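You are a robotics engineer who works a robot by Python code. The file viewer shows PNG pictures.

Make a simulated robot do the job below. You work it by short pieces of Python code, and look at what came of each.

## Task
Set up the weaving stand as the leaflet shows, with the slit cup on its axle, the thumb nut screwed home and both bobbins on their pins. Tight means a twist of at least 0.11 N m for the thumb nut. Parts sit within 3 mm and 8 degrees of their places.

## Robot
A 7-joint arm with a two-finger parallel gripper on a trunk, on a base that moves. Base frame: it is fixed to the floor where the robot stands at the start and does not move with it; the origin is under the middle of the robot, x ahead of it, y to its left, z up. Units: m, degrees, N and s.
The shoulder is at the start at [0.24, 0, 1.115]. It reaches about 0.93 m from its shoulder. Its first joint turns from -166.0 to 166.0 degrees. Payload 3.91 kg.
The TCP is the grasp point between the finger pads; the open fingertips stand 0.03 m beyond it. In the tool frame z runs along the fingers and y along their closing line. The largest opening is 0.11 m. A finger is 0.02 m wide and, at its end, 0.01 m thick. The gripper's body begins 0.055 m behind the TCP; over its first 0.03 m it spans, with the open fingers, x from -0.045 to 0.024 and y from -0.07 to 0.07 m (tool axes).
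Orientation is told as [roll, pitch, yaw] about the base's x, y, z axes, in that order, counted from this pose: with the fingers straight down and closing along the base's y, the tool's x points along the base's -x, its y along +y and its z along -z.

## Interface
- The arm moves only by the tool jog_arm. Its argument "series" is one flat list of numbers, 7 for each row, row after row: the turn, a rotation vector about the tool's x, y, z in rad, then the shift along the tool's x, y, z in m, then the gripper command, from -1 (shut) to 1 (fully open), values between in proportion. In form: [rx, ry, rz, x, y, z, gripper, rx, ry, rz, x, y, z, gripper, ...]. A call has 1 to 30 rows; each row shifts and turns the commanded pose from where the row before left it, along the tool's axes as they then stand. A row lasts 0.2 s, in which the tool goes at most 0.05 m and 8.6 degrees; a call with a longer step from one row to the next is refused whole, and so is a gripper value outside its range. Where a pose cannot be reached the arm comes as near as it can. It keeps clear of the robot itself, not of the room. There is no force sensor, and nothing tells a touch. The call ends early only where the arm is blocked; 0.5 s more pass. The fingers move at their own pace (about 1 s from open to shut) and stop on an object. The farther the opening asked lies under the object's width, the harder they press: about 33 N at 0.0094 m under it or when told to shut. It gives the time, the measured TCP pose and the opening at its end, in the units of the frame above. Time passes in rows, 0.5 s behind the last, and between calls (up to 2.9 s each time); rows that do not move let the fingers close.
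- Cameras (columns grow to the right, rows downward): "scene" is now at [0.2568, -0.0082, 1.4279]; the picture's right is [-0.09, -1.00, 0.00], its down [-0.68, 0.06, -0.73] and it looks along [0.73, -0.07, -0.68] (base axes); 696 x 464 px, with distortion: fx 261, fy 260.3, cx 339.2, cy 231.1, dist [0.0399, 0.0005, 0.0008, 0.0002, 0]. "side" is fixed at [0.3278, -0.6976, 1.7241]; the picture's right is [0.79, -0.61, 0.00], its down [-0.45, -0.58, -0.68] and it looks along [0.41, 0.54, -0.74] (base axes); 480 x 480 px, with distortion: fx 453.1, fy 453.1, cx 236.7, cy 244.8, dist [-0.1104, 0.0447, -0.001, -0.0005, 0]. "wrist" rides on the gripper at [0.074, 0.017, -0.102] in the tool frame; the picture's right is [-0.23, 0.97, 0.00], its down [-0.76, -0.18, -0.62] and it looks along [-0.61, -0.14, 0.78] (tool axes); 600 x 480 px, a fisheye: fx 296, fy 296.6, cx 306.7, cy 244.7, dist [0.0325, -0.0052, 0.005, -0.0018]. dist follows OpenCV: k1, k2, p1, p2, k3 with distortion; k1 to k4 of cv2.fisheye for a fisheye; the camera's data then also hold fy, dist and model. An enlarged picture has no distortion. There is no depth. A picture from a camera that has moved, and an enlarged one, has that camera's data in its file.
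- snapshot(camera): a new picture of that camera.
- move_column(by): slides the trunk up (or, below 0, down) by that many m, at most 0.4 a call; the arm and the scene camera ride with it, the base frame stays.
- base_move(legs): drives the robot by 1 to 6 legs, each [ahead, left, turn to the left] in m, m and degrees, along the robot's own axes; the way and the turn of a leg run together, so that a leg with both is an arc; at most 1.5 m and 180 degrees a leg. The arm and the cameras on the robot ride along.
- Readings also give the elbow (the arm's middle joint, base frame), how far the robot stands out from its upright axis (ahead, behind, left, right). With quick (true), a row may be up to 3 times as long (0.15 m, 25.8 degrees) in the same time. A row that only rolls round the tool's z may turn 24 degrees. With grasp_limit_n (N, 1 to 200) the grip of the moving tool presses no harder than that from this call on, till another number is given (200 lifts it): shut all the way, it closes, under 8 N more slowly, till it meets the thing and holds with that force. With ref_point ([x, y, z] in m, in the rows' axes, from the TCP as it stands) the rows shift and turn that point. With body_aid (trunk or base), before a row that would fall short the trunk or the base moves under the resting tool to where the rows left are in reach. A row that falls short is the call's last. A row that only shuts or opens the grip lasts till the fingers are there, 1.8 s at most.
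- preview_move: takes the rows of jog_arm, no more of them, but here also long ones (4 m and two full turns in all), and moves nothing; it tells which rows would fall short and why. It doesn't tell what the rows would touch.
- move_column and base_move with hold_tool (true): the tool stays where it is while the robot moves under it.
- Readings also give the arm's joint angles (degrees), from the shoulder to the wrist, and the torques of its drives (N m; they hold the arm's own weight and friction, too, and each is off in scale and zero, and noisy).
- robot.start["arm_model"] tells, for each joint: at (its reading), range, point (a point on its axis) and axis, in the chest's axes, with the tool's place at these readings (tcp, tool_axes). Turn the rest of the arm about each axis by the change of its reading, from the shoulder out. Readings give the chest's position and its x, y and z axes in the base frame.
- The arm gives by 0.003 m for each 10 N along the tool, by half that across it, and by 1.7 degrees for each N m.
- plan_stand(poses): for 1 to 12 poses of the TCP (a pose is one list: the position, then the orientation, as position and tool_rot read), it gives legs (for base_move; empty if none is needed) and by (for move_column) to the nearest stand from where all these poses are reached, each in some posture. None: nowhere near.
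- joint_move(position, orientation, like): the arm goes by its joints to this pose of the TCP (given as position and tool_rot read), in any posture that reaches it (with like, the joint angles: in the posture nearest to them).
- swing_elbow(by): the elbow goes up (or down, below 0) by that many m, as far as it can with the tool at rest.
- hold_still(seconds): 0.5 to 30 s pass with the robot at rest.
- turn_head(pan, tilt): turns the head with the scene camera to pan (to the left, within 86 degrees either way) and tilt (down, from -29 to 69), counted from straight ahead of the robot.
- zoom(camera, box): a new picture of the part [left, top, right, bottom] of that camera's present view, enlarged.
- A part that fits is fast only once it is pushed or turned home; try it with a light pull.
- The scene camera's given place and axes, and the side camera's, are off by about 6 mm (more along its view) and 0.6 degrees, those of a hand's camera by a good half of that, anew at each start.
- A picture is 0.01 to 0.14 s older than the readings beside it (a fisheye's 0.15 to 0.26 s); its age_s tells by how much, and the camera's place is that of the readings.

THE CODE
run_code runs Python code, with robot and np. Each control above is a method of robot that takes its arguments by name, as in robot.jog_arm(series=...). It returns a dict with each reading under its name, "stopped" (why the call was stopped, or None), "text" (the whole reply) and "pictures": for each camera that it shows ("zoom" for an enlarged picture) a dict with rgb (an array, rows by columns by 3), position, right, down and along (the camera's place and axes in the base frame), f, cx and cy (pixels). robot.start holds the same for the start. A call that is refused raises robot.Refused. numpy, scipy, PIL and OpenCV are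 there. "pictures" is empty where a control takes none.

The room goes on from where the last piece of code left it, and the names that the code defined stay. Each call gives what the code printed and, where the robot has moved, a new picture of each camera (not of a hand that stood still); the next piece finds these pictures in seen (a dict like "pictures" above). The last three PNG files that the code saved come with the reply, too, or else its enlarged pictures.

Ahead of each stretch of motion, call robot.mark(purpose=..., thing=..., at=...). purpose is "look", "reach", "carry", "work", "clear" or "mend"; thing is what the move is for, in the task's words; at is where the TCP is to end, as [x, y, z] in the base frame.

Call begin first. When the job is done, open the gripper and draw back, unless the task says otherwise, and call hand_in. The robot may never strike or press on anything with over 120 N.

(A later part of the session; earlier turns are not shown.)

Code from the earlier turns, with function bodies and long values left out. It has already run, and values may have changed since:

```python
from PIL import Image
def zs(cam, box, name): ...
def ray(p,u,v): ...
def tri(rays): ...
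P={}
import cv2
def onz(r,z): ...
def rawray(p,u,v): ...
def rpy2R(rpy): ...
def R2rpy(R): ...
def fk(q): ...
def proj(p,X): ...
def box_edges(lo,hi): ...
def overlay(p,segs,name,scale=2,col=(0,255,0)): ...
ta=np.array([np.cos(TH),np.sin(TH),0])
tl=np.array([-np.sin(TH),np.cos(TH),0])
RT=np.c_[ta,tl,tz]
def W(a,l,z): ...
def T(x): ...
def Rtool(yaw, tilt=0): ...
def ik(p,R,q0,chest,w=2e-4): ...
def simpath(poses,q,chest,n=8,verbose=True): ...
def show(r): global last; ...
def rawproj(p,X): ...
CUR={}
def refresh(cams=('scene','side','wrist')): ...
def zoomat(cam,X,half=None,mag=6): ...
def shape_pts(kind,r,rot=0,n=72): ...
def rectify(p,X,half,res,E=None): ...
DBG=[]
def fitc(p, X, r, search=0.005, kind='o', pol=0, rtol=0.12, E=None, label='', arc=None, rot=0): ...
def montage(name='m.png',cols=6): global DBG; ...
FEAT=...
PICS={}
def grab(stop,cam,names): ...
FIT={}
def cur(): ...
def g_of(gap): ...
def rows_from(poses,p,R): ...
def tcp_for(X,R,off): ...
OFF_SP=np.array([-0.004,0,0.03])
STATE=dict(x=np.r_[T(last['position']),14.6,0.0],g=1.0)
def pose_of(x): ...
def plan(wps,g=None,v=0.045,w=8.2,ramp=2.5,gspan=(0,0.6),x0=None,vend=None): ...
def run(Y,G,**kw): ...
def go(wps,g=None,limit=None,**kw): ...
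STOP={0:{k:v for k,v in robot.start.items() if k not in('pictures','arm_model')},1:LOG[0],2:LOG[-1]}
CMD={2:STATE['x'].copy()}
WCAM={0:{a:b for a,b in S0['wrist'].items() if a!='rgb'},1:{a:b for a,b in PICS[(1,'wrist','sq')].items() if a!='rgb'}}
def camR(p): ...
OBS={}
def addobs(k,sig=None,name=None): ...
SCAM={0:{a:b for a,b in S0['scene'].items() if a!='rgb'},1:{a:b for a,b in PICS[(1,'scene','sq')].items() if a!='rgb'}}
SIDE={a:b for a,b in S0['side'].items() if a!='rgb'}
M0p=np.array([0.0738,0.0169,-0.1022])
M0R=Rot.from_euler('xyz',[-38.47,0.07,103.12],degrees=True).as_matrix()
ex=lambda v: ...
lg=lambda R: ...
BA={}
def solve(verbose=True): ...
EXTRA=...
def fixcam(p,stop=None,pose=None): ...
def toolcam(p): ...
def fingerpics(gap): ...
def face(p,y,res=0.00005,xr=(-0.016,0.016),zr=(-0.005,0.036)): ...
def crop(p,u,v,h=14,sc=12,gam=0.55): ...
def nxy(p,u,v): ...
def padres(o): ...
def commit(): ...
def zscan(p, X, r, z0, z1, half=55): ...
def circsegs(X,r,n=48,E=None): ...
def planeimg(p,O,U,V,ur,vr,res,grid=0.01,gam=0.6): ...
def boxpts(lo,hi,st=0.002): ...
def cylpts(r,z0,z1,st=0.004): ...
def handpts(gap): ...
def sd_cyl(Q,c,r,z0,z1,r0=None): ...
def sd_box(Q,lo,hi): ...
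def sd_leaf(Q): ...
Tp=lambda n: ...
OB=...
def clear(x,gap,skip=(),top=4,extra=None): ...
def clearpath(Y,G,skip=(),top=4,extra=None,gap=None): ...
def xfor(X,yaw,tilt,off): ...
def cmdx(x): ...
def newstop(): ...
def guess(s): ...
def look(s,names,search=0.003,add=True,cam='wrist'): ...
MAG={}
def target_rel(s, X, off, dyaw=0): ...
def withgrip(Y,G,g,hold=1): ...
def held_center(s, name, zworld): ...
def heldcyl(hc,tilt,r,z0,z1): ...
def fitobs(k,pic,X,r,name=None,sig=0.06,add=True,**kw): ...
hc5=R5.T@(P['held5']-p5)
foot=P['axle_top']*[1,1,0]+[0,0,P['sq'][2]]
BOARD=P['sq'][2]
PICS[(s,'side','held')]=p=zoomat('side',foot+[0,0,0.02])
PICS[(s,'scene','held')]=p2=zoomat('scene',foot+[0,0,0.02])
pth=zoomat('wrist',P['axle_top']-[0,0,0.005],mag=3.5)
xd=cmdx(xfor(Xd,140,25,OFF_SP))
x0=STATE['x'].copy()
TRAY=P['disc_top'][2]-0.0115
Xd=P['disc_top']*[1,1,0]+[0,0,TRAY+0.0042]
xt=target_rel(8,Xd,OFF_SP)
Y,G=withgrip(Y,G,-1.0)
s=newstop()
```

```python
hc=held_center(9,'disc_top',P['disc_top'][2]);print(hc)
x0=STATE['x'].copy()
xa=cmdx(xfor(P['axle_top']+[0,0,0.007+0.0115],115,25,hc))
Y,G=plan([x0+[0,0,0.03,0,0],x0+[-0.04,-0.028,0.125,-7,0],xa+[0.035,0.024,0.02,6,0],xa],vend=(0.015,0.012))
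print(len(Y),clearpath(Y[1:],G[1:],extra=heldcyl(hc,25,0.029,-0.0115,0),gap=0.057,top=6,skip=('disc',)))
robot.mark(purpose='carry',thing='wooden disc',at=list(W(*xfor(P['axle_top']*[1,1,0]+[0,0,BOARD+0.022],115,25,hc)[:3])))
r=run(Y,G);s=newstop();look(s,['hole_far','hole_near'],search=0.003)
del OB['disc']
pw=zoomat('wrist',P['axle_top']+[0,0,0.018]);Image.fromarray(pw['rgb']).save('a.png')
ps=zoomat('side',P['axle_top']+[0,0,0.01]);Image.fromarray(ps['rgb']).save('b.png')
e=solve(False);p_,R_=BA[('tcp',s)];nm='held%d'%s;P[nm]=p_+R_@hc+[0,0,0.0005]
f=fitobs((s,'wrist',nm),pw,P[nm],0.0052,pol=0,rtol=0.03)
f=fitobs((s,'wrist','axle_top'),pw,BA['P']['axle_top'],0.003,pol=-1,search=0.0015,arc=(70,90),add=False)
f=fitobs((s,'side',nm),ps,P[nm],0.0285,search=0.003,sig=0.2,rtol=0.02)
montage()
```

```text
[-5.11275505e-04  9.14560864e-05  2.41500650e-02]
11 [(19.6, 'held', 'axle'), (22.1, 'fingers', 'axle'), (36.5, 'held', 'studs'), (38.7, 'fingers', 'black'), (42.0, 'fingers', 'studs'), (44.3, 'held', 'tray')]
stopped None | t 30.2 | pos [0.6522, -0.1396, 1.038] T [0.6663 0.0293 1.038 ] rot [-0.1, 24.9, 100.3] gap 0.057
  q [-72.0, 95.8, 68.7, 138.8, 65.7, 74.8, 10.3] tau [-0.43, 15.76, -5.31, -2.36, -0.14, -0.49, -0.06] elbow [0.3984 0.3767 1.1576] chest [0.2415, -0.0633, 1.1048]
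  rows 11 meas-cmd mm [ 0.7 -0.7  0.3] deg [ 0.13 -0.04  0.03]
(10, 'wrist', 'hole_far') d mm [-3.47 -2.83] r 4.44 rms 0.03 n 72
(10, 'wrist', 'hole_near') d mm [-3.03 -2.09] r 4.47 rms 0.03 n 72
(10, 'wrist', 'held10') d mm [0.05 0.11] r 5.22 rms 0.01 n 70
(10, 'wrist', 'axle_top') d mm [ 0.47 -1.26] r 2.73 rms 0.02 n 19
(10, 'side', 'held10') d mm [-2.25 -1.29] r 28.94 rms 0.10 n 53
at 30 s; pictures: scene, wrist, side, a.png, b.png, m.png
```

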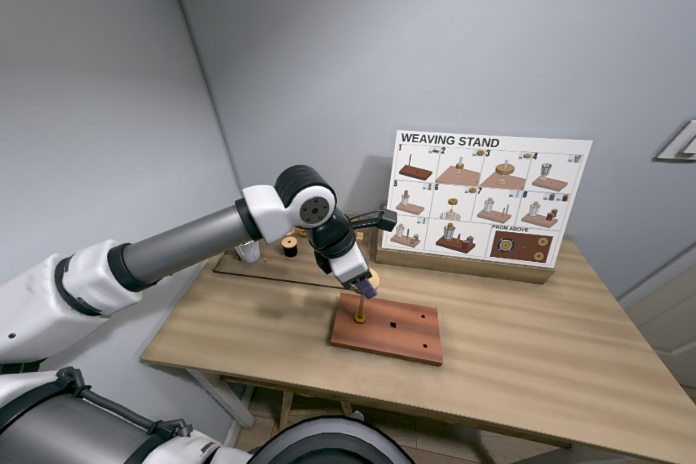

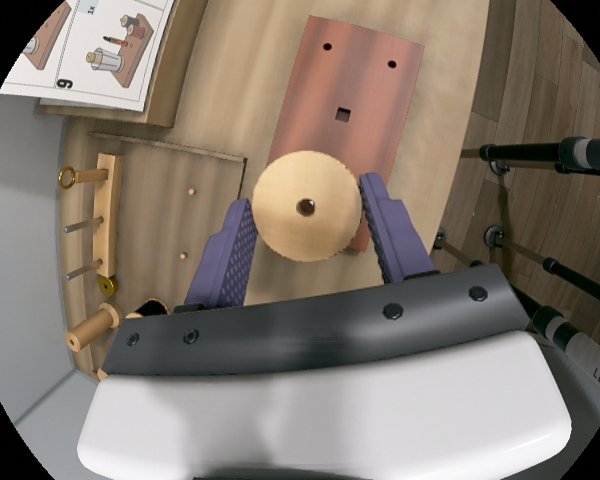

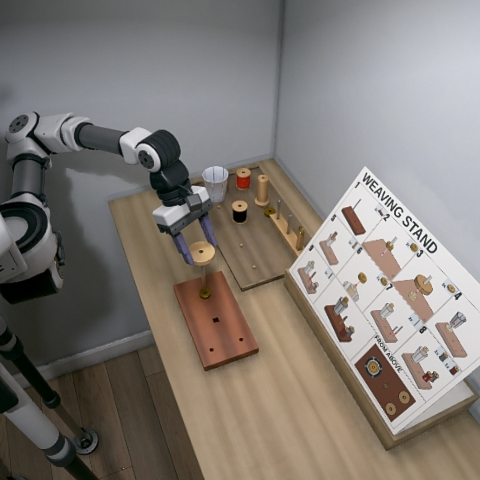

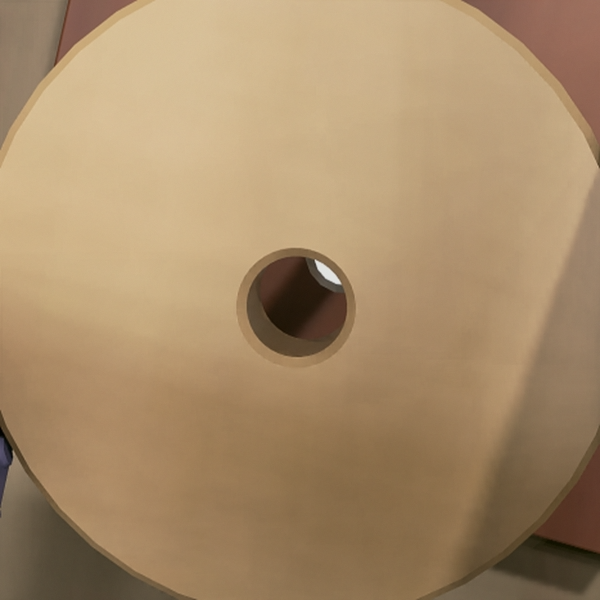

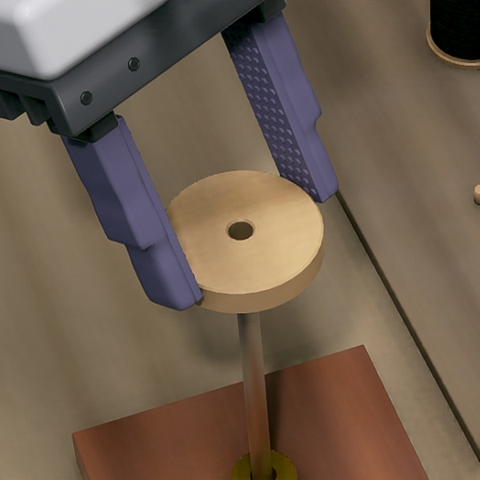

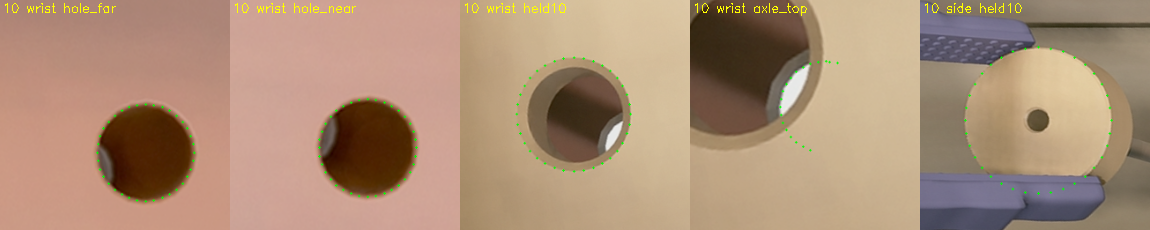

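```python
def sidecheck(names=('hole_far','hole_near','sq')):
    out={}
    for n in names:
        p=zoomat('side',P[n]);kind,r,pol=FEAT[n];q=fixcam(p)
        f=fitc(q,P[n],r,search=0.005,kind=kind,pol=pol,label='side '+n,rtol=0.05,rot=np.radians(-1.1));out[n]=f
        print(n,np.round(RT.T@(f['X']-P[n])*1e3,2)[:2],'r %.2f rms %.2f rot %.1f'%(f['r']*1e3,f['rms'],np.degrees(f['rot'])))
    return out
sc=sidecheck();montage()
```

```text
hole_far [-0.61 -0.63] r 4.42 rms 0.03 rot -1.1
hole_near [-0.68 -0.65] r 4.41 rms 0.03 rot -1.1
sq [-0.48 -0.69] r 6.48 rms 0.03 rot -1.3
at 30 s; pictures: m.png
```

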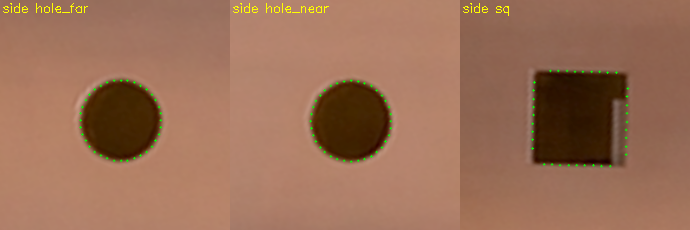

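```python
print({a:b for a,b in WCAM[10].items() if a in('position','along','age_s')})
old={n:(FIT[(10,'wrist',n)]['uv'],PICS[(10,'wrist',n)]) for n in('hole_far','hole_near')}
refresh();print({a:b for a,b in CUR['wrist'].items() if a in('position','along','age_s')})
for n in old:
    p=zoomat('wrist',P[n]);q=fixcam(p,pose=guess(10));f=fitc(q,P[n],0.0045,search=0.005,pol=1)
    print(n,np.round(RT.T@(f['X']-P[n])*1e3,2),p['age_s'],old[n][1]['age_s'],old[n][1]['position'])
pw2=zoomat('wrist',P['axle_top']+[0,0,0.018]);Image.fromarray(pw2['rgb']).save('a.png');DBG.clear()
r=robot.snapshot(camera='side');print(r['text'])
```

```text
{'position': array([ 0.6393, -0.1667,  1.1618]), 'along': array([ 0.1018,  0.2433, -0.9646]), 'age_s': 0.259}
{'position': array([ 0.6393, -0.1667,  1.1618]), 'along': array([ 0.1018,  0.2433, -0.9646]), 'age_s': 0.259}
hole_far [-3.44 -2.84  0.  ] 0.259 0.259 [ 0.6393 -0.1667  1.1618]
hole_near [-3.04 -2.08  0.  ] 0.259 0.259 [ 0.6393 -0.1667  1.1618]
taken
at 30 s; pictures: a.png
```

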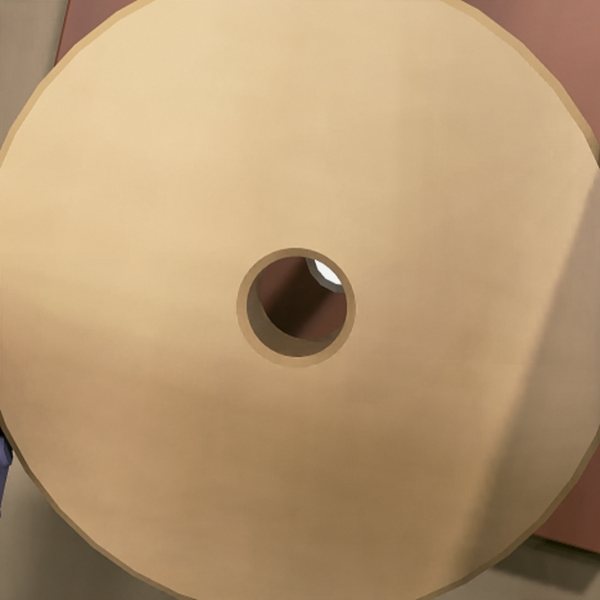

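```python
UNSET={1,2,3,5,6,7,8,10}
BOARDF=('hole_far','hole_near','sq','axle_top')
EP={'now':1}
for k,b in OBS.items():
    if k!='padhack' and b['name'] in BOARDF: b['ep']=1 if b['stop']>=7 else 0
OBS.pop('padhack',None)
for k in [k for k in OBS if OBS[k]['name'] in('held5','held10')]: OBS.pop(k)
P0={n:P[n].copy() for n in BOARDF};BC=P['sq'].copy()
_addobs=addobs
def addobs(k,sig=None,name=None):
    _addobs(k,sig,name)
    if OBS[k]['name'] in BOARDF: OBS[k]['ep']=EP['now']
def bmove(X,v):
    c,s_=np.cos(v[2]),np.sin(v[2]);d=X-BC;return BC+np.array([c*d[0]-s_*d[1]+v[0],s_*d[0]+c*d[1]+v[1],d[2]])
def ex(v):
    t=np.sqrt(v@v);K=np.array([[0,-v[2],v[1]],[v[2],0,-v[0]],[-v[1],v[0],0]])
    return np.eye(3)+K+0.5*K@K if t<1e-4 else np.eye(3)+np.sin(t)/t*K+(1-np.cos(t))/t/t*K@K
def lg(R): return 0.5*np.array([R[2,1]-R[1,2],R[0,2]-R[2,0],R[1,0]-R[0,1]])
XPREV={}
def solve(verbose=True):
    used={o['stop'] for o in OBS.values() if o['cam']=='wrist'}|{max(STOP)}
    stops=[s for s in sorted(STOP) if s in used];sst=sorted(SCAM);names=sorted({o['name'] for o in OBS.values()}|{'pad'})
    eps=sorted(({o.get('ep',0) for o in OBS.values()}|{EP['now']})-{0})
    idx={};n=0
    for key,m in [('mt',6),('mg',6),('side',6),('scene',6),('cmd',6)]+[(('s',s),6) for s in stops]+[(('h',s),6) for s in sst]+[(('p',a),3) for a in names]+[(('e',a),3) for a in eps]:
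        idx[key]=slice(n,n+m);n+=m
    rd={s:(np.array(STOP[s]['position'],float),rpy2R(STOP[s]['tool_rot'])) for s in stops}
    wc={s:(np.array(WCAM[s]['position']),camR(WCAM[s])) for s in stops};sc={s:(np.array(SCAM[s]['position']),camR(SCAM[s])) for s in sst}
    sd=(np.array(SIDE['position']),camR(SIDE));cm={s:pose_of(CMD[s]) for s in CMD}
    d=np.radians;PB={a:(P0[a] if a in P0 else P[a]) for a in names}
    def unpack(x):
        x=x*1e-3;o={}
        o['mt']=(M0p+x[idx['mt']][:3],M0R@ex(x[idx['mt']][3:]));o['mg']=(M0p+x[idx['mg']][:3],M0R@ex(x[idx['mg']][3:]))
        o['side']=(sd[0]+sd[1]@x[idx['side']][:3],sd[1]@ex(x[idx['side']][3:]))
        for s in stops:
            v=x[idx[('s',s)]];p,R=rd[s][0]+v[:3],ex(v[3:])@rd[s][1];o[('tcp',s)]=(p,R);o[('wrist',s)]=(p+R@o['mt'][0],R@o['mt'][1])
        for s in sst:
            v=x[idx['scene']]+x[idx[('h',s)]];o[('scene',s)]=(sc[s][0]+sc[s][1]@v[:3],sc[s][1]@ex(v[3:]))
        o['P']={a:PB[a]+x[idx[('p',a)]] for a in names};o['cmd']=x[idx['cmd']];o['ep']={a:x[idx[('e',a)]] for a in eps}
        return o
    def res(x,full=False):
        o=unpack(x);x=x*1e-3;r=[]
        r+=[(x[idx['mt']]-x[idx['mg']])/np.r_[[0.003]*3,[d(0.3)]*3],x[idx['mg']]/np.r_[[0.0004]*3,[d(0.2)]*3]]
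        r+=[x[idx[c]]/np.r_[0.005,0.005,0.009,[d(0.5)]*3] for c in('side','scene')]+[x[idx['cmd']]/np.r_[[0.003]*3,[d(0.3)]*3]]
        for s in sst: r.append(x[idx[('h',s)]]/np.r_[[0.0005]*3,[d(0.04)]*3]/(1 if s<2 else 2))
        for a in eps: r.append(x[idx[('e',a)]]/[0.02,0.02,0.2])
        for s in stops:
            k=2.5 if s in UNSET else 1
            r.append(x[idx[('s',s)]]/np.r_[[0.0008]*3,[d(0.07)]*3]/k);p,R=o[('tcp',s)]
            r.append(np.r_[(p+R@o['mg'][0]-wc[s][0])/0.0006,lg(R@o['mg'][1]@wc[s][1].T)/d(0.04)]/(k if k==1 else 4))
            if s in cm: r.append(np.r_[(p-cm[s][0]-o['cmd'][:3])/0.0008,(lg(R@cm[s][1].T)-o['cmd'][3:])/d(0.25)]/k)
        for a in names: r.append(x[idx[('p',a)]]/0.02)
        e={}
        for k,b in OBS.items():
            p,R=o['side'] if b['cam']=='side' else o[(b['cam'],b['stop'])]
            X=o['P'][b['name']]
            if b.get('ep',0): X=bmove(X,o['ep'][b['ep']])
            c=R.T@(X-p);v=(c[:2]/c[2]-b['xy']);e[k]=v*c[2]*1e3;v=v/b['sig']
            r.append(v/(1+(v@v)/16)**0.25)
        for fn in EXTRA: r.append(np.atleast_1d(fn(o)))
        return (o,e) if full else np.concatenate(r)
    x0=np.zeros(n)
    for k,v in idx.items():
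        if k in XPREV and k[0]!='p': x0[v]=XPREV[k]
    x=x0
    for it in range(8):
        r0=res(x);J=np.empty((len(r0),n))
        for i in range(n):
            x1=x.copy();x1[i]+=1e-3;J[:,i]=(res(x1)-r0)/1e-3
        H=J.T@J;dx=-np.linalg.solve(H,J.T@r0);x=x+dx
        if np.abs(dx).max()<0.02: break
    o,e=res(x,True);BA.clear();BA.update(o);sg=np.sqrt(np.diag(np.linalg.inv(H)))
    BA['sig']={k:sg[v] for k,v in idx.items()};XPREV.update({k:x[v] for k,v in idx.items()})
    for a in names:
        if a in P0: P0[a]=o['P'][a].copy();P[a]=bmove(P0[a],o['ep'][EP['now']])
        elif a!='pad' and BA['sig'][('p',a)].max()<5: P[a]=o['P'][a].copy()
    print('cost',round((res(x)**2).sum()/2,1),'dof',len(r0)-n,'board',np.round(o['ep'][EP['now']]*[1e3,1e3,57.3],2),'worst',[(k,np.round(v,2)) for k,v in sorted(e.items(),key=lambda t:-np.linalg.norm(t[1])) if k[0]==max(STOP)][:4])
    if verbose:
        for c in('mt','side','scene','cmd'): print(c,np.round(x[idx[c]],1),'+-',np.round(sg[idx[c]],1))
        for a in names: print(a,T(P[a]),np.round(sg[idx[('p',a)]],1))
    return e
def commit(): pass
r=robot.hold_still(seconds=0.5);show(r);s=newstop()
look(s,['hole_far','hole_near','sq','pin1_top','pin2_top','sleeve_top','nut_top'],search=0.003);look(s,['hole_far','hole_near','sq'],cam='side')
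for n in('pin1_top','pin2_top'): addobs((s,'wrist',n),0.6)
e=solve()
pw=zoomat('wrist',P['axle_top']+[0,0,0.018]);Image.fromarray(pw['rgb']).save('a.png')
ps=zoomat('side',P['axle_top']+[0,0,0.01])
p_,R_=BA[('tcp',s)];nm='held%d'%s;P[nm]=p_+R_@hc+[0,0,0.0005]
f=fitobs((s,'wrist',nm),pw,P[nm],0.0052,pol=0,rtol=0.03)
f=fitobs((s,'wrist','axle_top'),pw,P['axle_top'],0.003,pol=-1,search=0.0015,arc=(70,90),add=False)
f=fitobs((s,'side',nm),ps,P[nm],0.0285,search=0.003,sig=0.2,rtol=0.02)
montage(cols=7)
```

```text
stopped None | t 30.7 | pos [0.6522, -0.1396, 1.038] T [0.6663 0.0293 1.038 ] rot [0.0, 24.9, 100.3] gap 0.057
  q [-72.0, 95.8, 68.7, 138.8, 65.6, 74.8, 10.3] tau [-0.64, 15.77, -5.87, -2.51, -0.19, -0.44, 0.0] elbow [0.3984 0.3767 1.1576] chest [0.2415, -0.0633, 1.1048]
(11, 'wrist', 'hole_far') d mm [ 0.31 -1.01] r 4.47 rms 0.03 n 72
(11, 'wrist', 'hole_near') d mm [ 0.2 -1.1] r 4.50 rms 0.04 n 72
(11, 'wrist', 'sq') d mm [ 0.14 -0.89] r 6.71 rms 0.04 n 65
(11, 'wrist', 'pin1_top') d mm [ 0.89 -0.12] r 3.04 rms 0.09 n 70
(11, 'wrist', 'pin2_top') d mm [0.91 0.25] r 3.04 rms 0.10 n 68
(11, 'wrist', 'sleeve_top') d mm [-0.03 -0.19] r 15.23 rms 0.16 n 67
(11, 'wrist', 'nut_top') d mm [1.   0.01] r 15.60 rms 0.12 n 69
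(11, 'side', 'hole_far') d mm [-0.61 -0.63] r 4.42 rms 0.00 n 72
(11, 'side', 'hole_near') d mm [-0.68 -0.64] r 4.41 rms 0.03 n 72
(11, 'side', 'sq') d mm [-0.47 -0.68] r 6.47 rms 0.03 n 72
cost 2323.0 dof 264 board [-0.   -0.19 -0.1 ] worst [((11, 'side', 'hole_near'), array([-0.1 , -2.93])), ((11, 'side', 'hole_far'), array([-0.56, -2.64])), ((11, 'side', 'sq'), array([-0.32, -2.49])), ((11, 'wrist', 'sleeve_top'), array([-0.38,  0.31]))]
mt [ 3.4  1.  -2.2 -7.2  1.6 -1.8] +- [0.4 0.2 0.7 1.9 1.4 1.2]
side [0.3 0.5 0.5 1.5 0.1 2.1] +- [2.  2.4 2.7 2.2 1.8 1.7]
scene [-1.4 -0.2  2.2  0.4  4.9 -1.9] +- [1.5 1.6 1.3 2.1 2.  1.8]
cmd [ 0.5 -0.8  0.8  1.2 -0.8  0.6] +- [0.7 0.7 0.7 2.7 2.7 2.7]
axle_top [0.6702 0.0194 0.9996] [0.5 0.5 1. ]
black_top [0.8515 0.236  0.8998] [0.6 0.6 1.1]
cup_hole [0.829 0.357 0.844] [ 6.7  0.9 18.9]
cup_top [0.8275 0.3531 0.9281] [0.9 0.7 1.2]
disc_top [0.8494 0.1407 0.859 ] [0.6 0.5 1.1]
hole_far [ 0.7007 -0.1227  0.8671] [0.5 0.8 1.2]
hole_near [ 0.6331 -0.121   0.8671] [0.6 0.8 1.2]
nut_top [0.9358 0.2196 0.8633] [0.9 0.7 1.2]
pad [0.009  0.003  0.0297] [0.1 0.1 0.5]
pin1_top [0.9412 0.1814 0.933 ] [0.8 0.6 1. ]
pin2_top [0.9418 0.121  0.9325] [0.8 0.6 1. ]
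red_top [0.9177 0.3639 0.8998] [0.7 0.7 1.1]
sleeve_top [0.9356 0.2714 0.9419] [0.7 0.6 1. ]
spacer_top [0.9753 0.4052 0.8574] [0.8 0.7 1.3]
sq [ 0.6684 -0.0552  0.8671] [0.5 0.6 1.2]
(11, 'wrist', 'held11') d mm [0.11 0.16] r 5.19 rms 0.01 n 72
(11, 'wrist', 'axle_top') d mm [-0.11  0.2 ] r 2.96 rms 0.01 n 37
(11, 'side', 'held11') d mm [-0.4  -1.23] r 28.98 rms 0.09 n 55
at 31 s; pictures: scene, wrist, side, a.png, m.png
```

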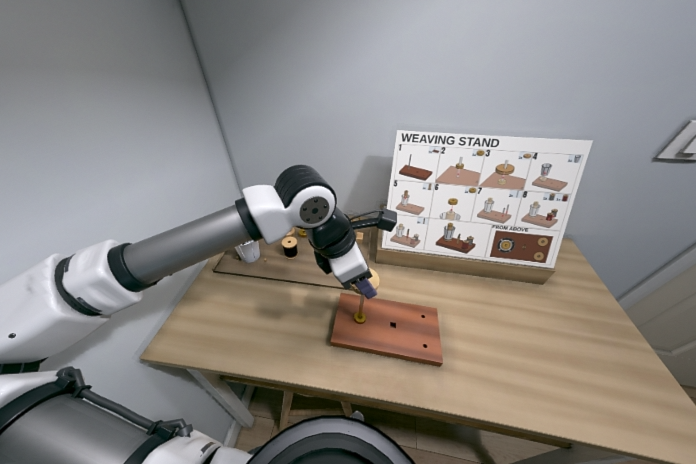

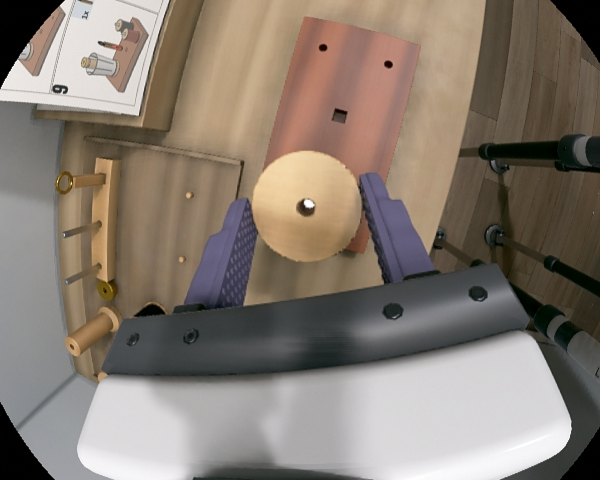

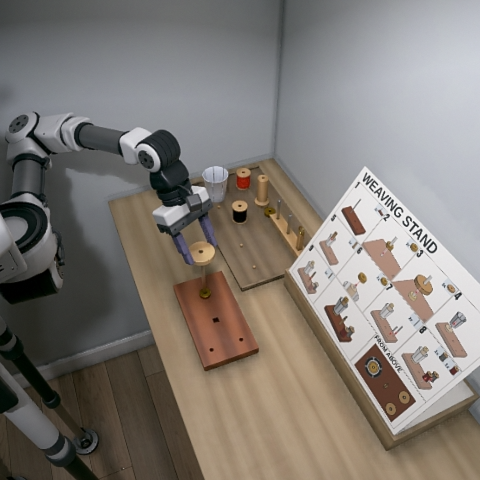

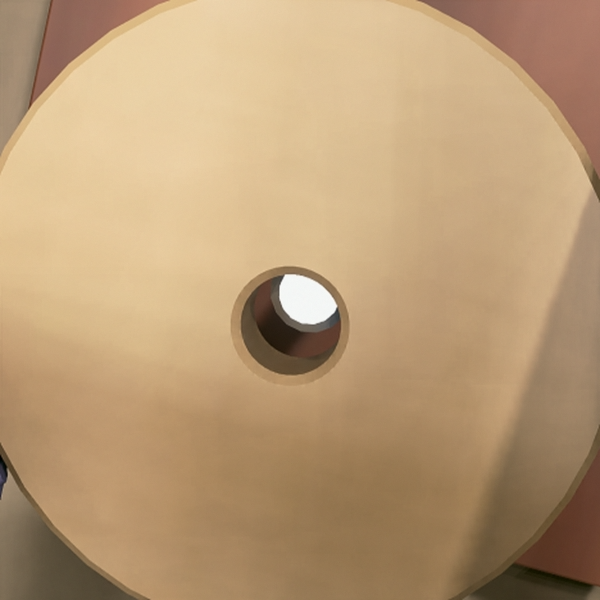

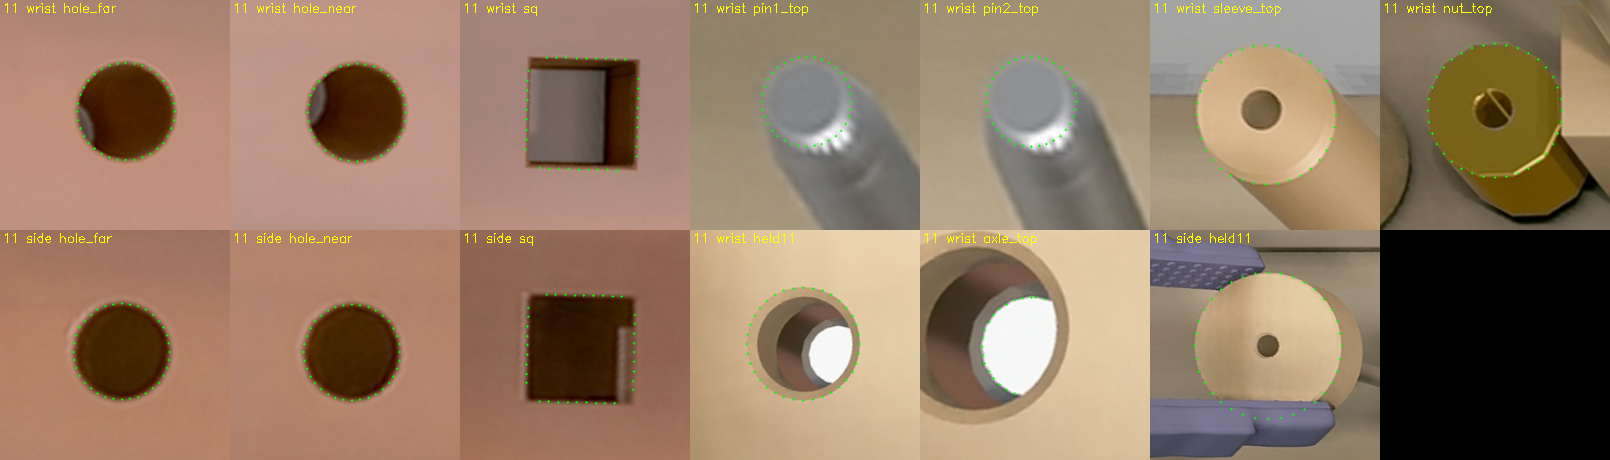

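```python
def solve(verbose=True):
    used={o['stop'] for o in OBS.values() if o['cam']=='wrist'}|{max(STOP)}
    stops=[s for s in sorted(STOP) if s in used];sst=sorted(SCAM);names=sorted({o['name'] for o in OBS.values()}|{'pad'})
    eps=sorted(({o.get('ep',0) for o in OBS.values()}|{EP['now']})-{0})
    idx={};n=0
    for key,m in [('mt',6),('mg',6),('side',6),('scene',6),('cmd',6)]+[(('s',s),6) for s in stops]+[(('h',s),6) for s in sst]+[(('p',a),3) for a in names]+[(('e',a),3) for a in eps]:
        idx[key]=slice(n,n+m);n+=m
    rd={s:(np.array(STOP[s]['position'],float),rpy2R(STOP[s]['tool_rot'])) for s in stops}
    wc={s:(np.array(WCAM[s]['position']),camR(WCAM[s])) for s in stops};sc={s:(np.array(SCAM[s]['position']),camR(SCAM[s])) for s in sst}
    sd=(np.array(SIDE['position']),camR(SIDE));cm={s:pose_of(CMD[s]) for s in CMD}
    d=np.radians;PB={a:(P0[a] if a in P0 else P[a]) for a in names};WT={k:1. for k in OBS}
    def unpack(x):
        x=x*1e-3;o={}
        o['mt']=(M0p+x[idx['mt']][:3],M0R@ex(x[idx['mt']][3:]));o['mg']=(M0p+x[idx['mg']][:3],M0R@ex(x[idx['mg']][3:]))
        o['side']=(sd[0]+sd[1]@x[idx['side']][:3],sd[1]@ex(x[idx['side']][3:]))
        for s in stops:
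            v=x[idx[('s',s)]];p,R=rd[s][0]+v[:3],ex(v[3:])@rd[s][1];o[('tcp',s)]=(p,R);o[('wrist',s)]=(p+R@o['mt'][0],R@o['mt'][1])
        for s in sst:
            v=x[idx['scene']]+x[idx[('h',s)]];o[('scene',s)]=(sc[s][0]+sc[s][1]@v[:3],sc[s][1]@ex(v[3:]))
        o['P']={a:PB[a]+x[idx[('p',a)]] for a in names};o['cmd']=x[idx['cmd']];o['ep']={a:x[idx[('e',a)]] for a in eps}
        return o
    def res(x,full=False):
        o=unpack(x);x=x*1e-3;r=[]
        r+=[(x[idx['mt']]-x[idx['mg']])/np.r_[[0.003]*3,[d(0.3)]*3],x[idx['mg']]/np.r_[[0.0004]*3,[d(0.2)]*3]]
        r+=[x[idx[c]]/np.r_[0.005,0.005,0.009,[d(0.5)]*3] for c in('side','scene')]+[x[idx['cmd']]/np.r_[[0.003]*3,[d(0.3)]*3]]
        for s in sst: r.append(x[idx[('h',s)]]/np.r_[[0.0005]*3,[d(0.04)]*3]/(1 if s<2 else 2))
        for a in eps: r.append(x[idx[('e',a)]]/[0.02,0.02,0.2])
        for s in stops:
            k=2.5 if s in UNSET else 1
            r.append(x[idx[('s',s)]]/np.r_[[0.0008]*3,[d(0.07)]*3]/k);p,R=o[('tcp',s)]
            r.append(np.r_[(p+R@o['mg'][0]-wc[s][0])/0.0006,lg(R@o['mg'][1]@wc[s][1].T)/d(0.04)]/(k if k==1 else 4))
            if s in cm: r.append(np.r_[(p-cm[s][0]-o['cmd'][:3])/0.0008,(lg(R@cm[s][1].T)-o['cmd'][3:])/d(0.25)]/k)
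        for a in names: r.append(x[idx[('p',a)]]/0.02)
        e={};z={}
        for k,b in OBS.items():
            p,R=o['side'] if b['cam']=='side' else o[(b['cam'],b['stop'])]
            X=o['P'][b['name']]
            if b.get('ep',0): X=bmove(X,o['ep'][b['ep']])
            c=R.T@(X-p);v=(c[:2]/c[2]-b['xy']);e[k]=v*c[2]*1e3;z[k]=v=v/b['sig']
            r.append(v*WT[k])
        for fn in EXTRA: r.append(np.atleast_1d(fn(o)))
        return (o,e,z) if full else np.concatenate(r)
    x=np.zeros(n)
    for it in range(5):
        if it>=2:
            for k,v in res(x,True)[2].items(): WT[k]=1/np.sqrt(1+(v@v)/9)
        r0=res(x)
        J=np.empty((len(r0),n))
        for i in range(n):
            x1=x.copy();x1[i]+=1e-3;J[:,i]=(res(x1)-r0)/1e-3
        H=J.T@J;x=x-np.linalg.solve(H,J.T@r0)
    o,e,_=res(x,True);BA.clear();BA.update(o);C=np.linalg.inv(H);sg=np.sqrt(np.diag(C))
    BA['sig']={k:sg[v] for k,v in idx.items()};BA['C']=C;BA['idx']=idx
    for a in names:
        if a in P0: P0[a]=o['P'][a].copy();P[a]=bmove(P0[a],o['ep'][EP['now']])
        elif a!='pad' and BA['sig'][('p',a)].max()<5: P[a]=o['P'][a].copy()
    print('cost',round((res(x)**2).sum()/2,1),'dof',len(r0)-n,'board',np.round(o['ep'][EP['now']]*[1e3,1e3,57.3],2),'worst',[(k[1:],np.round(v,2).tolist()) for k,v in sorted(e.items(),key=lambda t:-np.linalg.norm(t[1])) if k[0]==max(STOP)][:4])
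    if verbose:
        for c in('mt','side','scene','cmd'): print(c,np.round(x[idx[c]],1),'+-',np.round(sg[idx[c]],1))
        for a in names: print(a,T(P[a]),np.round(sg[idx[('p',a)]],1))
    return e
addobs((11,'wrist','axle_top'),0.06)
e=solve();print('held-axle',np.round(RT.T@(P['held11']-P['axle_top'])*1e3,2))
p_,R_=BA[('tcp',11)];hcd=R_.T@(P['held11']-p_);print(hcd,hc)
```

```text
cost 55.0 dof 270 board [ 0.   -0.04 -0.  ] worst [(('wrist', 'nut_top'), [0.33, -0.03]), (('wrist', 'sleeve_top'), [-0.24, 0.15]), (('wrist', 'pin1_top'), [0.26, 0.04]), (('wrist', 'pin2_top'), [0.17, -0.18])]
mt [ 3.7  1.  -1.9 -9.7  1.7 -2.1] +- [0.3 0.2 0.6 1.3 1.1 1.1]
side [ 0.3 -0.2  3.3  1.1 -0.1  2.7] +- [1.4 1.5 2.  1.3 1.2 1.2]
scene [-4.2 -2.   0.8 -1.3 11.3 -1.3] +- [0.9 1.  1.1 1.2 1.3 1.3]
cmd [ 0.4 -0.9  0.8  1.2 -0.7  0.7] +- [0.7 0.7 0.7 2.7 2.7 2.7]
axle_top [0.6702 0.0198 0.9979] [0.4 0.4 0.8]
black_top [0.8517 0.2366 0.8991] [0.6 0.5 1. ]
cup_hole [0.829 0.357 0.844] [ 6.3  0.8 19. ]
cup_top [0.8267 0.3505 0.9301] [0.8 0.7 1.1]
disc_top [0.8489 0.1403 0.8588] [0.5 0.5 1. ]
held11 [0.6702 0.0206 1.0156] [0.4 0.5 0.9]
hole_far [ 0.7009 -0.1232  0.8644] [0.5 0.6 1. ]
hole_near [ 0.6328 -0.1216  0.8644] [0.5 0.6 1. ]
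nut_top [0.9362 0.2204 0.8625] [0.7 0.5 1. ]
pad [0.009  0.003  0.0297] [0.1 0.1 0.5]
pin1_top [0.9411 0.1818 0.9326] [0.7 0.6 1. ]
pin2_top [0.9417 0.1215 0.9321] [0.8 0.5 1. ]
red_top [0.9177 0.3641 0.8992] [0.7 0.6 1. ]
sleeve_top [0.9357 0.2717 0.9415] [0.7 0.6 0.9]
spacer_top [0.9753 0.4053 0.8569] [0.8 0.7 1.1]
sq [ 0.6684 -0.0553  0.8644] [0.5 0.5 1. ]
held-axle [1.000e-02 8.300e-01 1.777e+01]
[-0.00072041 -0.00014396  0.02431359] [-5.11275505e-04  9.14560864e-05  2.41500650e-02]
at 31 s; pictures: none, as the robot has not moved
```

```python
def settle(Y,G,n=2): return np.vstack([Y]+[Y[-1:]]*n),np.r_[G,[G[-1]]*n]
x0=STATE['x'].copy();d=RT.T@(P['axle_top']-P['held11'])
Y=np.array([x0+[d[0]*a,d[1]*a,-z,0,0] for a,z in((0.7,0.0015),(1,0.0035),(1,0.0065),(1,0.0105))]);G=np.full(len(Y),-1.)
r=run(*settle(Y,G,1));s=newstop();look(s,['hole_far','hole_near','sq'],search=0.003)
pw=zoomat('wrist',P['axle_top']+[0,0,0.005]);Image.fromarray(pw['rgb']).save('a.png')
e=solve(False)
p_,R_=BA[('tcp',s)];X=p_+R_@hcd
f=fitobs((s,'wrist','held'),pw,X,0.0052,pol=0,add=False);f2=fitobs((s,'wrist','axle_top'),pw,P['axle_top'],0.003,pol=-1,sig=0.04)
print(np.round(RT.T@(f['X']-f2['X'])*1e3,2), np.round(RT.T@(p_-BA[('tcp',11)][0])*1e3,2));DBG.clear()
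```

```text
stopped None | t 32.1 | pos [0.6528, -0.1416, 1.0289] T [0.6674 0.0275 1.0289] rot [-0.1, 24.9, 100.3] gap 0.057
  q [-72.1, 95.3, 70.3, 139.6, 67.3, 73.9, 10.1] tau [-0.22, 15.09, -5.27, -2.54, -0.24, -0.4, 0.06] elbow [0.4008 0.381  1.1477] chest [0.2415, -0.0633, 1.1048]
  rows 5 meas-cmd mm [ 1.8 -1.6  1.7] deg [ 0.13 -0.04  0.03]
(12, 'wrist', 'hole_far') d mm [ 1.54 -0.68] r 4.47 rms 0.03 n 72
(12, 'wrist', 'hole_near') d mm [ 1.29 -0.71] r 4.52 rms 0.03 n 72
(12, 'wrist', 'sq') d mm [ 1.41 -0.48] r 6.72 rms 0.05 n 70
cost 59.5 dof 288 board [ 0.01 -0.04 -0.01] worst [(('wrist', 'sq'), [0.03, 0.01]), (('wrist', 'hole_near'), [-0.03, -0.0]), (('wrist', 'hole_far'), [0.0, -0.0])]
(12, 'wrist', 'held') d mm [ 0.01 -0.02] r 5.22 rms 0.02 n 72
(12, 'wrist', 'axle_top') d mm [ 0.28 -0.08] r 2.98 rms 0.01 n 72
[-0.39 -0.29  7.54] [ -0.12  -1.2  -10.2 ]
at 32 s; pictures: scene, wrist, side, a.png
```

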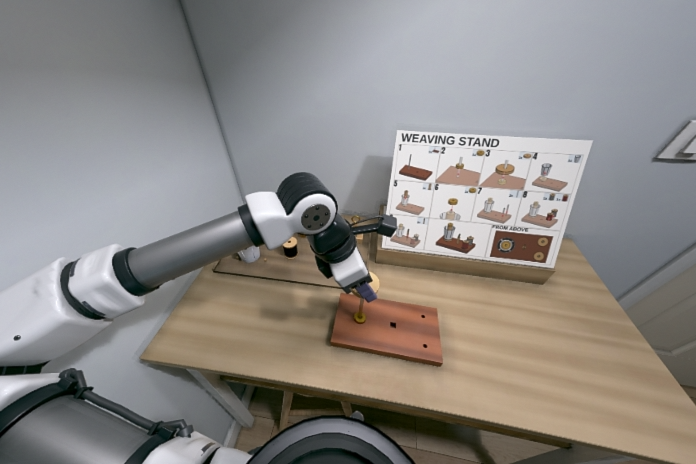

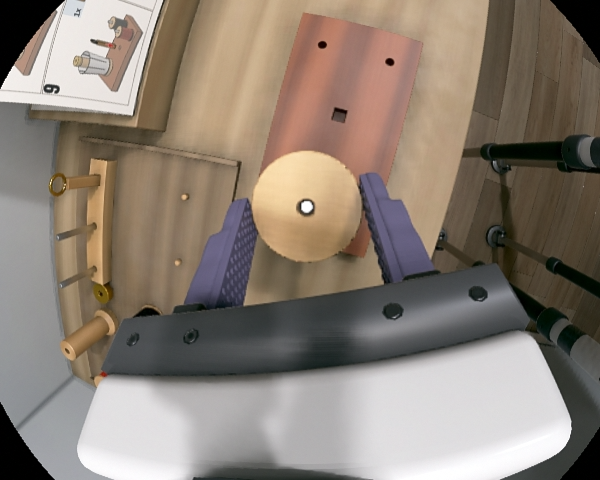

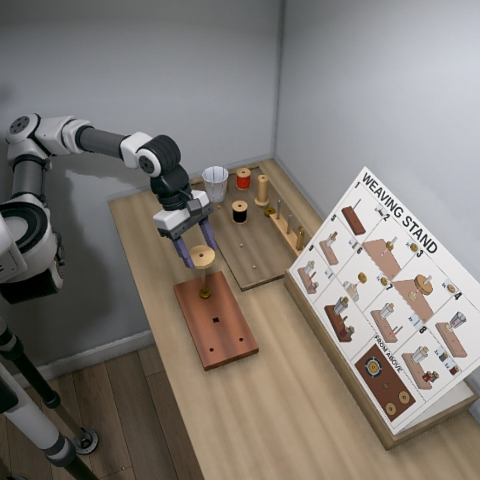

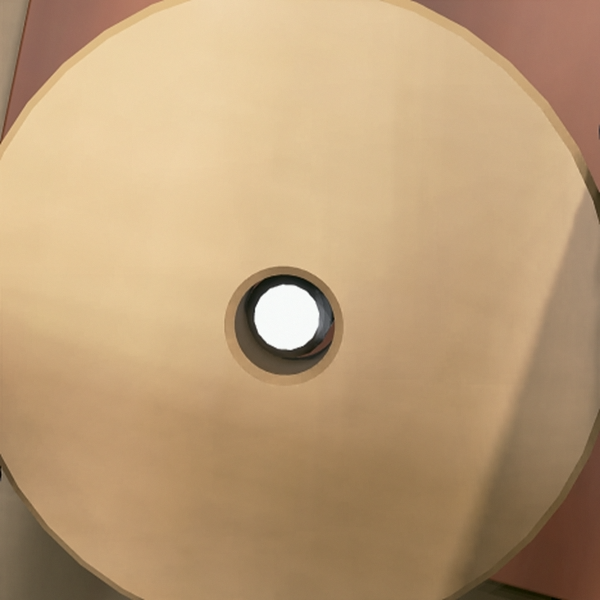

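```python
e=solve(False);BOARD=P['sq'][2];TRAY=P['disc_top'][2]-0.0115
xt=target_rel(12,P['axle_top']*[1,1,0]+[0,0,BOARD+0.0225],hcd);print(np.round(xt-CMD[12],4))
Y,G=plan([xt],v=0.015,vend=(0.006,0.005))
r=run(*settle(Y,G,1));s=newstop()
p=zoomat('side',foot+[0,0,0.02]);p2=zoomat('scene',foot+[0,0,0.02])
Image.fromarray(np.hstack([p['rgb'][:460],p2['rgb'][:460]])).save('b.png')
lf=zs('side',[345,340,425,420],'a.png')
im=np.array(Image.open('l4.png'));src=np.float32([[216,261],[513,289],[475,435],[186,406]]);dst=np.float32([[0,0],[1150,0],[1150,625],[0,625]])
top=cv2.warpPerspective(im,cv2.getPerspectiveTransform(src,dst),(1150,625),flags=cv2.INTER_CUBIC);Image.fromarray(top).save('a.png')
Image.fromarray(planeimg(fixcam(PICS[(0,'side','cup_top')]),P['cup_top'],-tl,-ta,(-0.045,0.045),(-0.045,0.045),0.00015,grid=0.05,gam=1)).save('c.png')
```

```text
cost 61.5 dof 290 board [ 0.02 -0.04 -0.02] worst [(('wrist', 'hole_near'), [-0.03, -0.0]), (('wrist', 'axle_top'), [0.02, 0.01]), (('wrist', 'sq'), [0.0, -0.01]), (('wrist', 'hole_far'), [0.01, -0.0])]
[ 0.0004  0.0003 -0.1184  0.      0.    ]
stopped None | t 34.8 | pos [0.6526, -0.139, 0.9098] T [0.6666 0.03   0.9098] rot [0.0, 24.9, 100.3] gap 0.057
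  q [-73.2, 88.6, 91.4, 142.8, 87.5, 65.7, 11.0] tau [-0.31, 15.62, -5.91, 0.08, -0.15, -0.47, -0.01] elbow [0.3969 0.3804 1.0946] chest [0.2415, -0.0633, 1.1048]
  rows 13 meas-cmd mm [0.6 0.5 1.1] deg [ 0.09  0.04 -0.01]
at 35 s; pictures: scene, wrist, side, b.png, a.png, c.png
```

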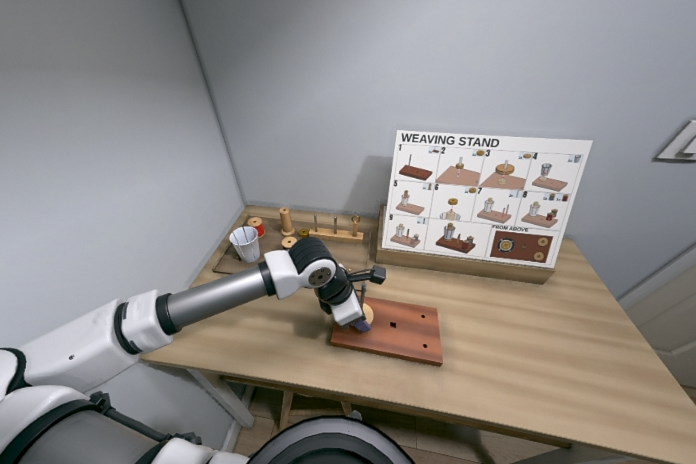

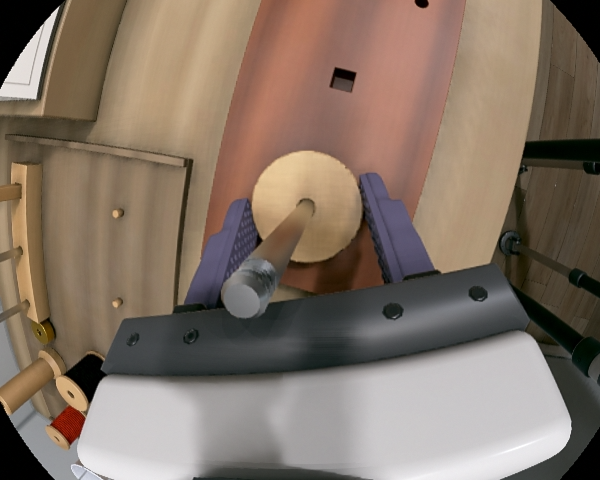

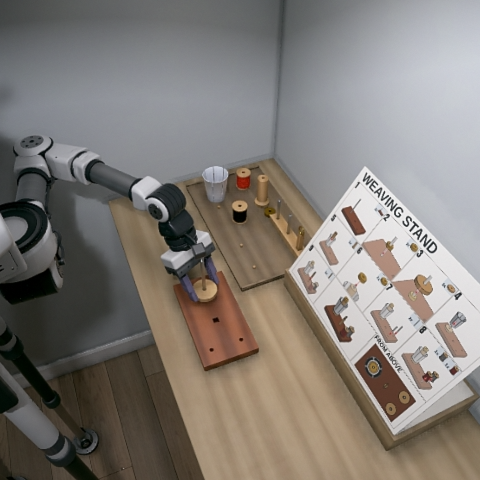

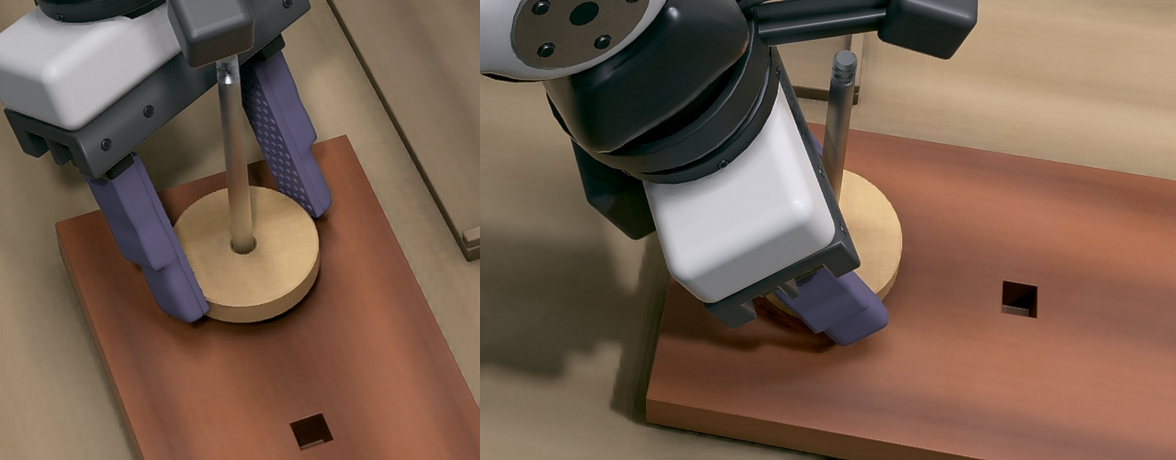

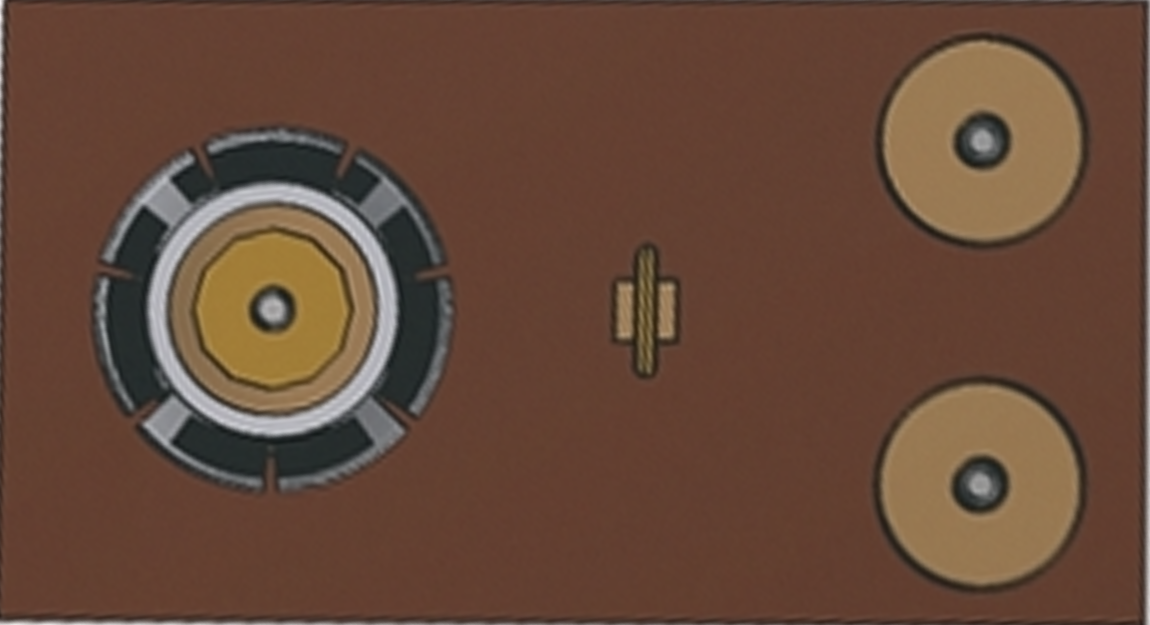

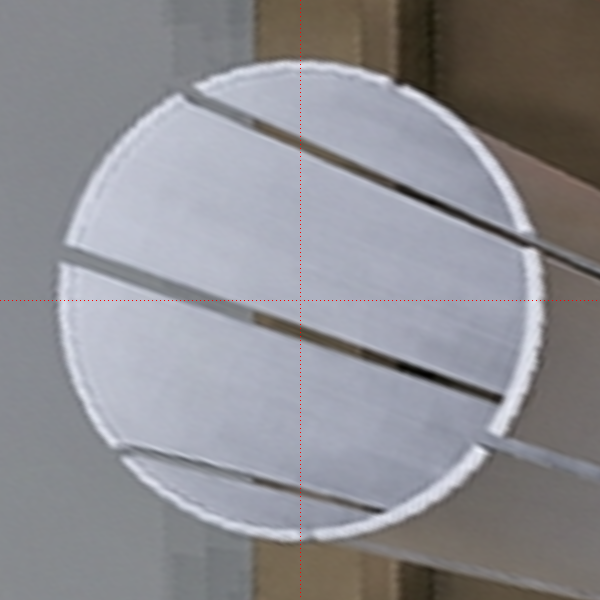

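```python
OFF_CUP=np.array([0,0,0.016])
xc=cmdx(xfor(P['cup_top'],180,25,OFF_CUP));x0=STATE['x'].copy()
OB['stack']=lambda Q:sd_cyl(Q,Tp('axle_top'),0.029,BOARD,BOARD+0.022)
robot.mark(purpose='clear',thing='wooden disc',at=list(W(*(x0[:3]+[-0.0,0.05,0.07]))))
r=run(x0[None],[g_of(0.07)])
Y,G=plan([x0+[-0.003,0.01,0.025,0,0],x0+[0.015,0.065,0.075,10,0],xc+[-0.035,-0.07,0.075,-12,0],xc+[0,0,0.032,0,0]],g_of(0.09),gspan=(0.2,0.7),vend=(0.01,0.014))
print(len(Y),clearpath(Y,G,top=6),clear(xc,0.09))
robot.mark(purpose='reach',thing='slit cup',at=list(W(*xc[:3])))
r=run(*settle(Y,G,1));s=newstop();MAG['cup_top']=2.6;P['cup_hole']=P['cup_top']*[1,1,0]+[0,0,TRAY+0.002];FEAT['cup_hole']=('o',0.005,1);FEAT['cup_top']=('o',0.036,0)
look(s,['cup_hole','cup_top','red_top','spacer_top'][:3],search=0.003)
for n in('sleeve_top',):
    p=zoomat('wrist',P[n]);Image.fromarray(p['rgb']).save('a.png')
montage()
```

```text
stopped None | t 35.6 | pos [0.6527, -0.1391, 0.9099] T [0.6667 0.0299 0.9099] rot [-0.1, 24.9, 100.3] gap 0.0698
  q [-73.1, 88.6, 91.4, 142.8, 87.5, 65.7, 11.0] tau [-0.84, 16.13, -6.01, 0.2, -0.17, -0.43, 0.0] elbow [0.3969 0.3804 1.0946] chest [0.2415, -0.0633, 1.1048]
  rows 1 meas-cmd mm [0.7 0.5 1.2] deg [ 0.13 -0.04  0.03]
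13 [(8.5, 'fingers', 'stack'), (13.1, 'body', 'axle'), (16.0, 'fingers', 'cup'), (23.9, 'fingers', 'axle'), (25.9, 'fingers', 'board'), (43.0, 'fingers', 'tray')] [(7.7, 'fingers', 'cup'), (44.5, 'fingers', 'black'), (55.4, 'body', 'cup'), (56.6, 'fingers', 'studs')]
stopped None | t 38.5 | pos [0.8812, 0.1313, 0.977] T [0.8196 0.3492 0.977 ] rot [-0.1, 25.2, 165.5] gap 0.0893
  q [-76.8, 96.7, 88.1, 101.8, 88.0, 65.7, -11.6] tau [-1.01, 22.5, -8.2, -0.58, 0.09, -0.53, -0.02] elbow [0.3708 0.3835 1.1535] chest [0.2407, -0.0636, 1.112]
  rows 14 meas-cmd mm [ 0.2 -2.1  1.2] deg [ 0.09 -0.2   0.18]
(14, 'wrist', 'cup_hole') d mm [0.85 2.55] r 4.94 rms 0.02 n 72
(14, 'wrist', 'cup_top') d mm [0.57 1.88] r 35.32 rms 0.09 n 66
(14, 'wrist', 'red_top') d mm [-0.95  3.01] r 20.89 rms 0.08 n 72
at 39 s; pictures: scene, wrist, side, a.png, m.png
```

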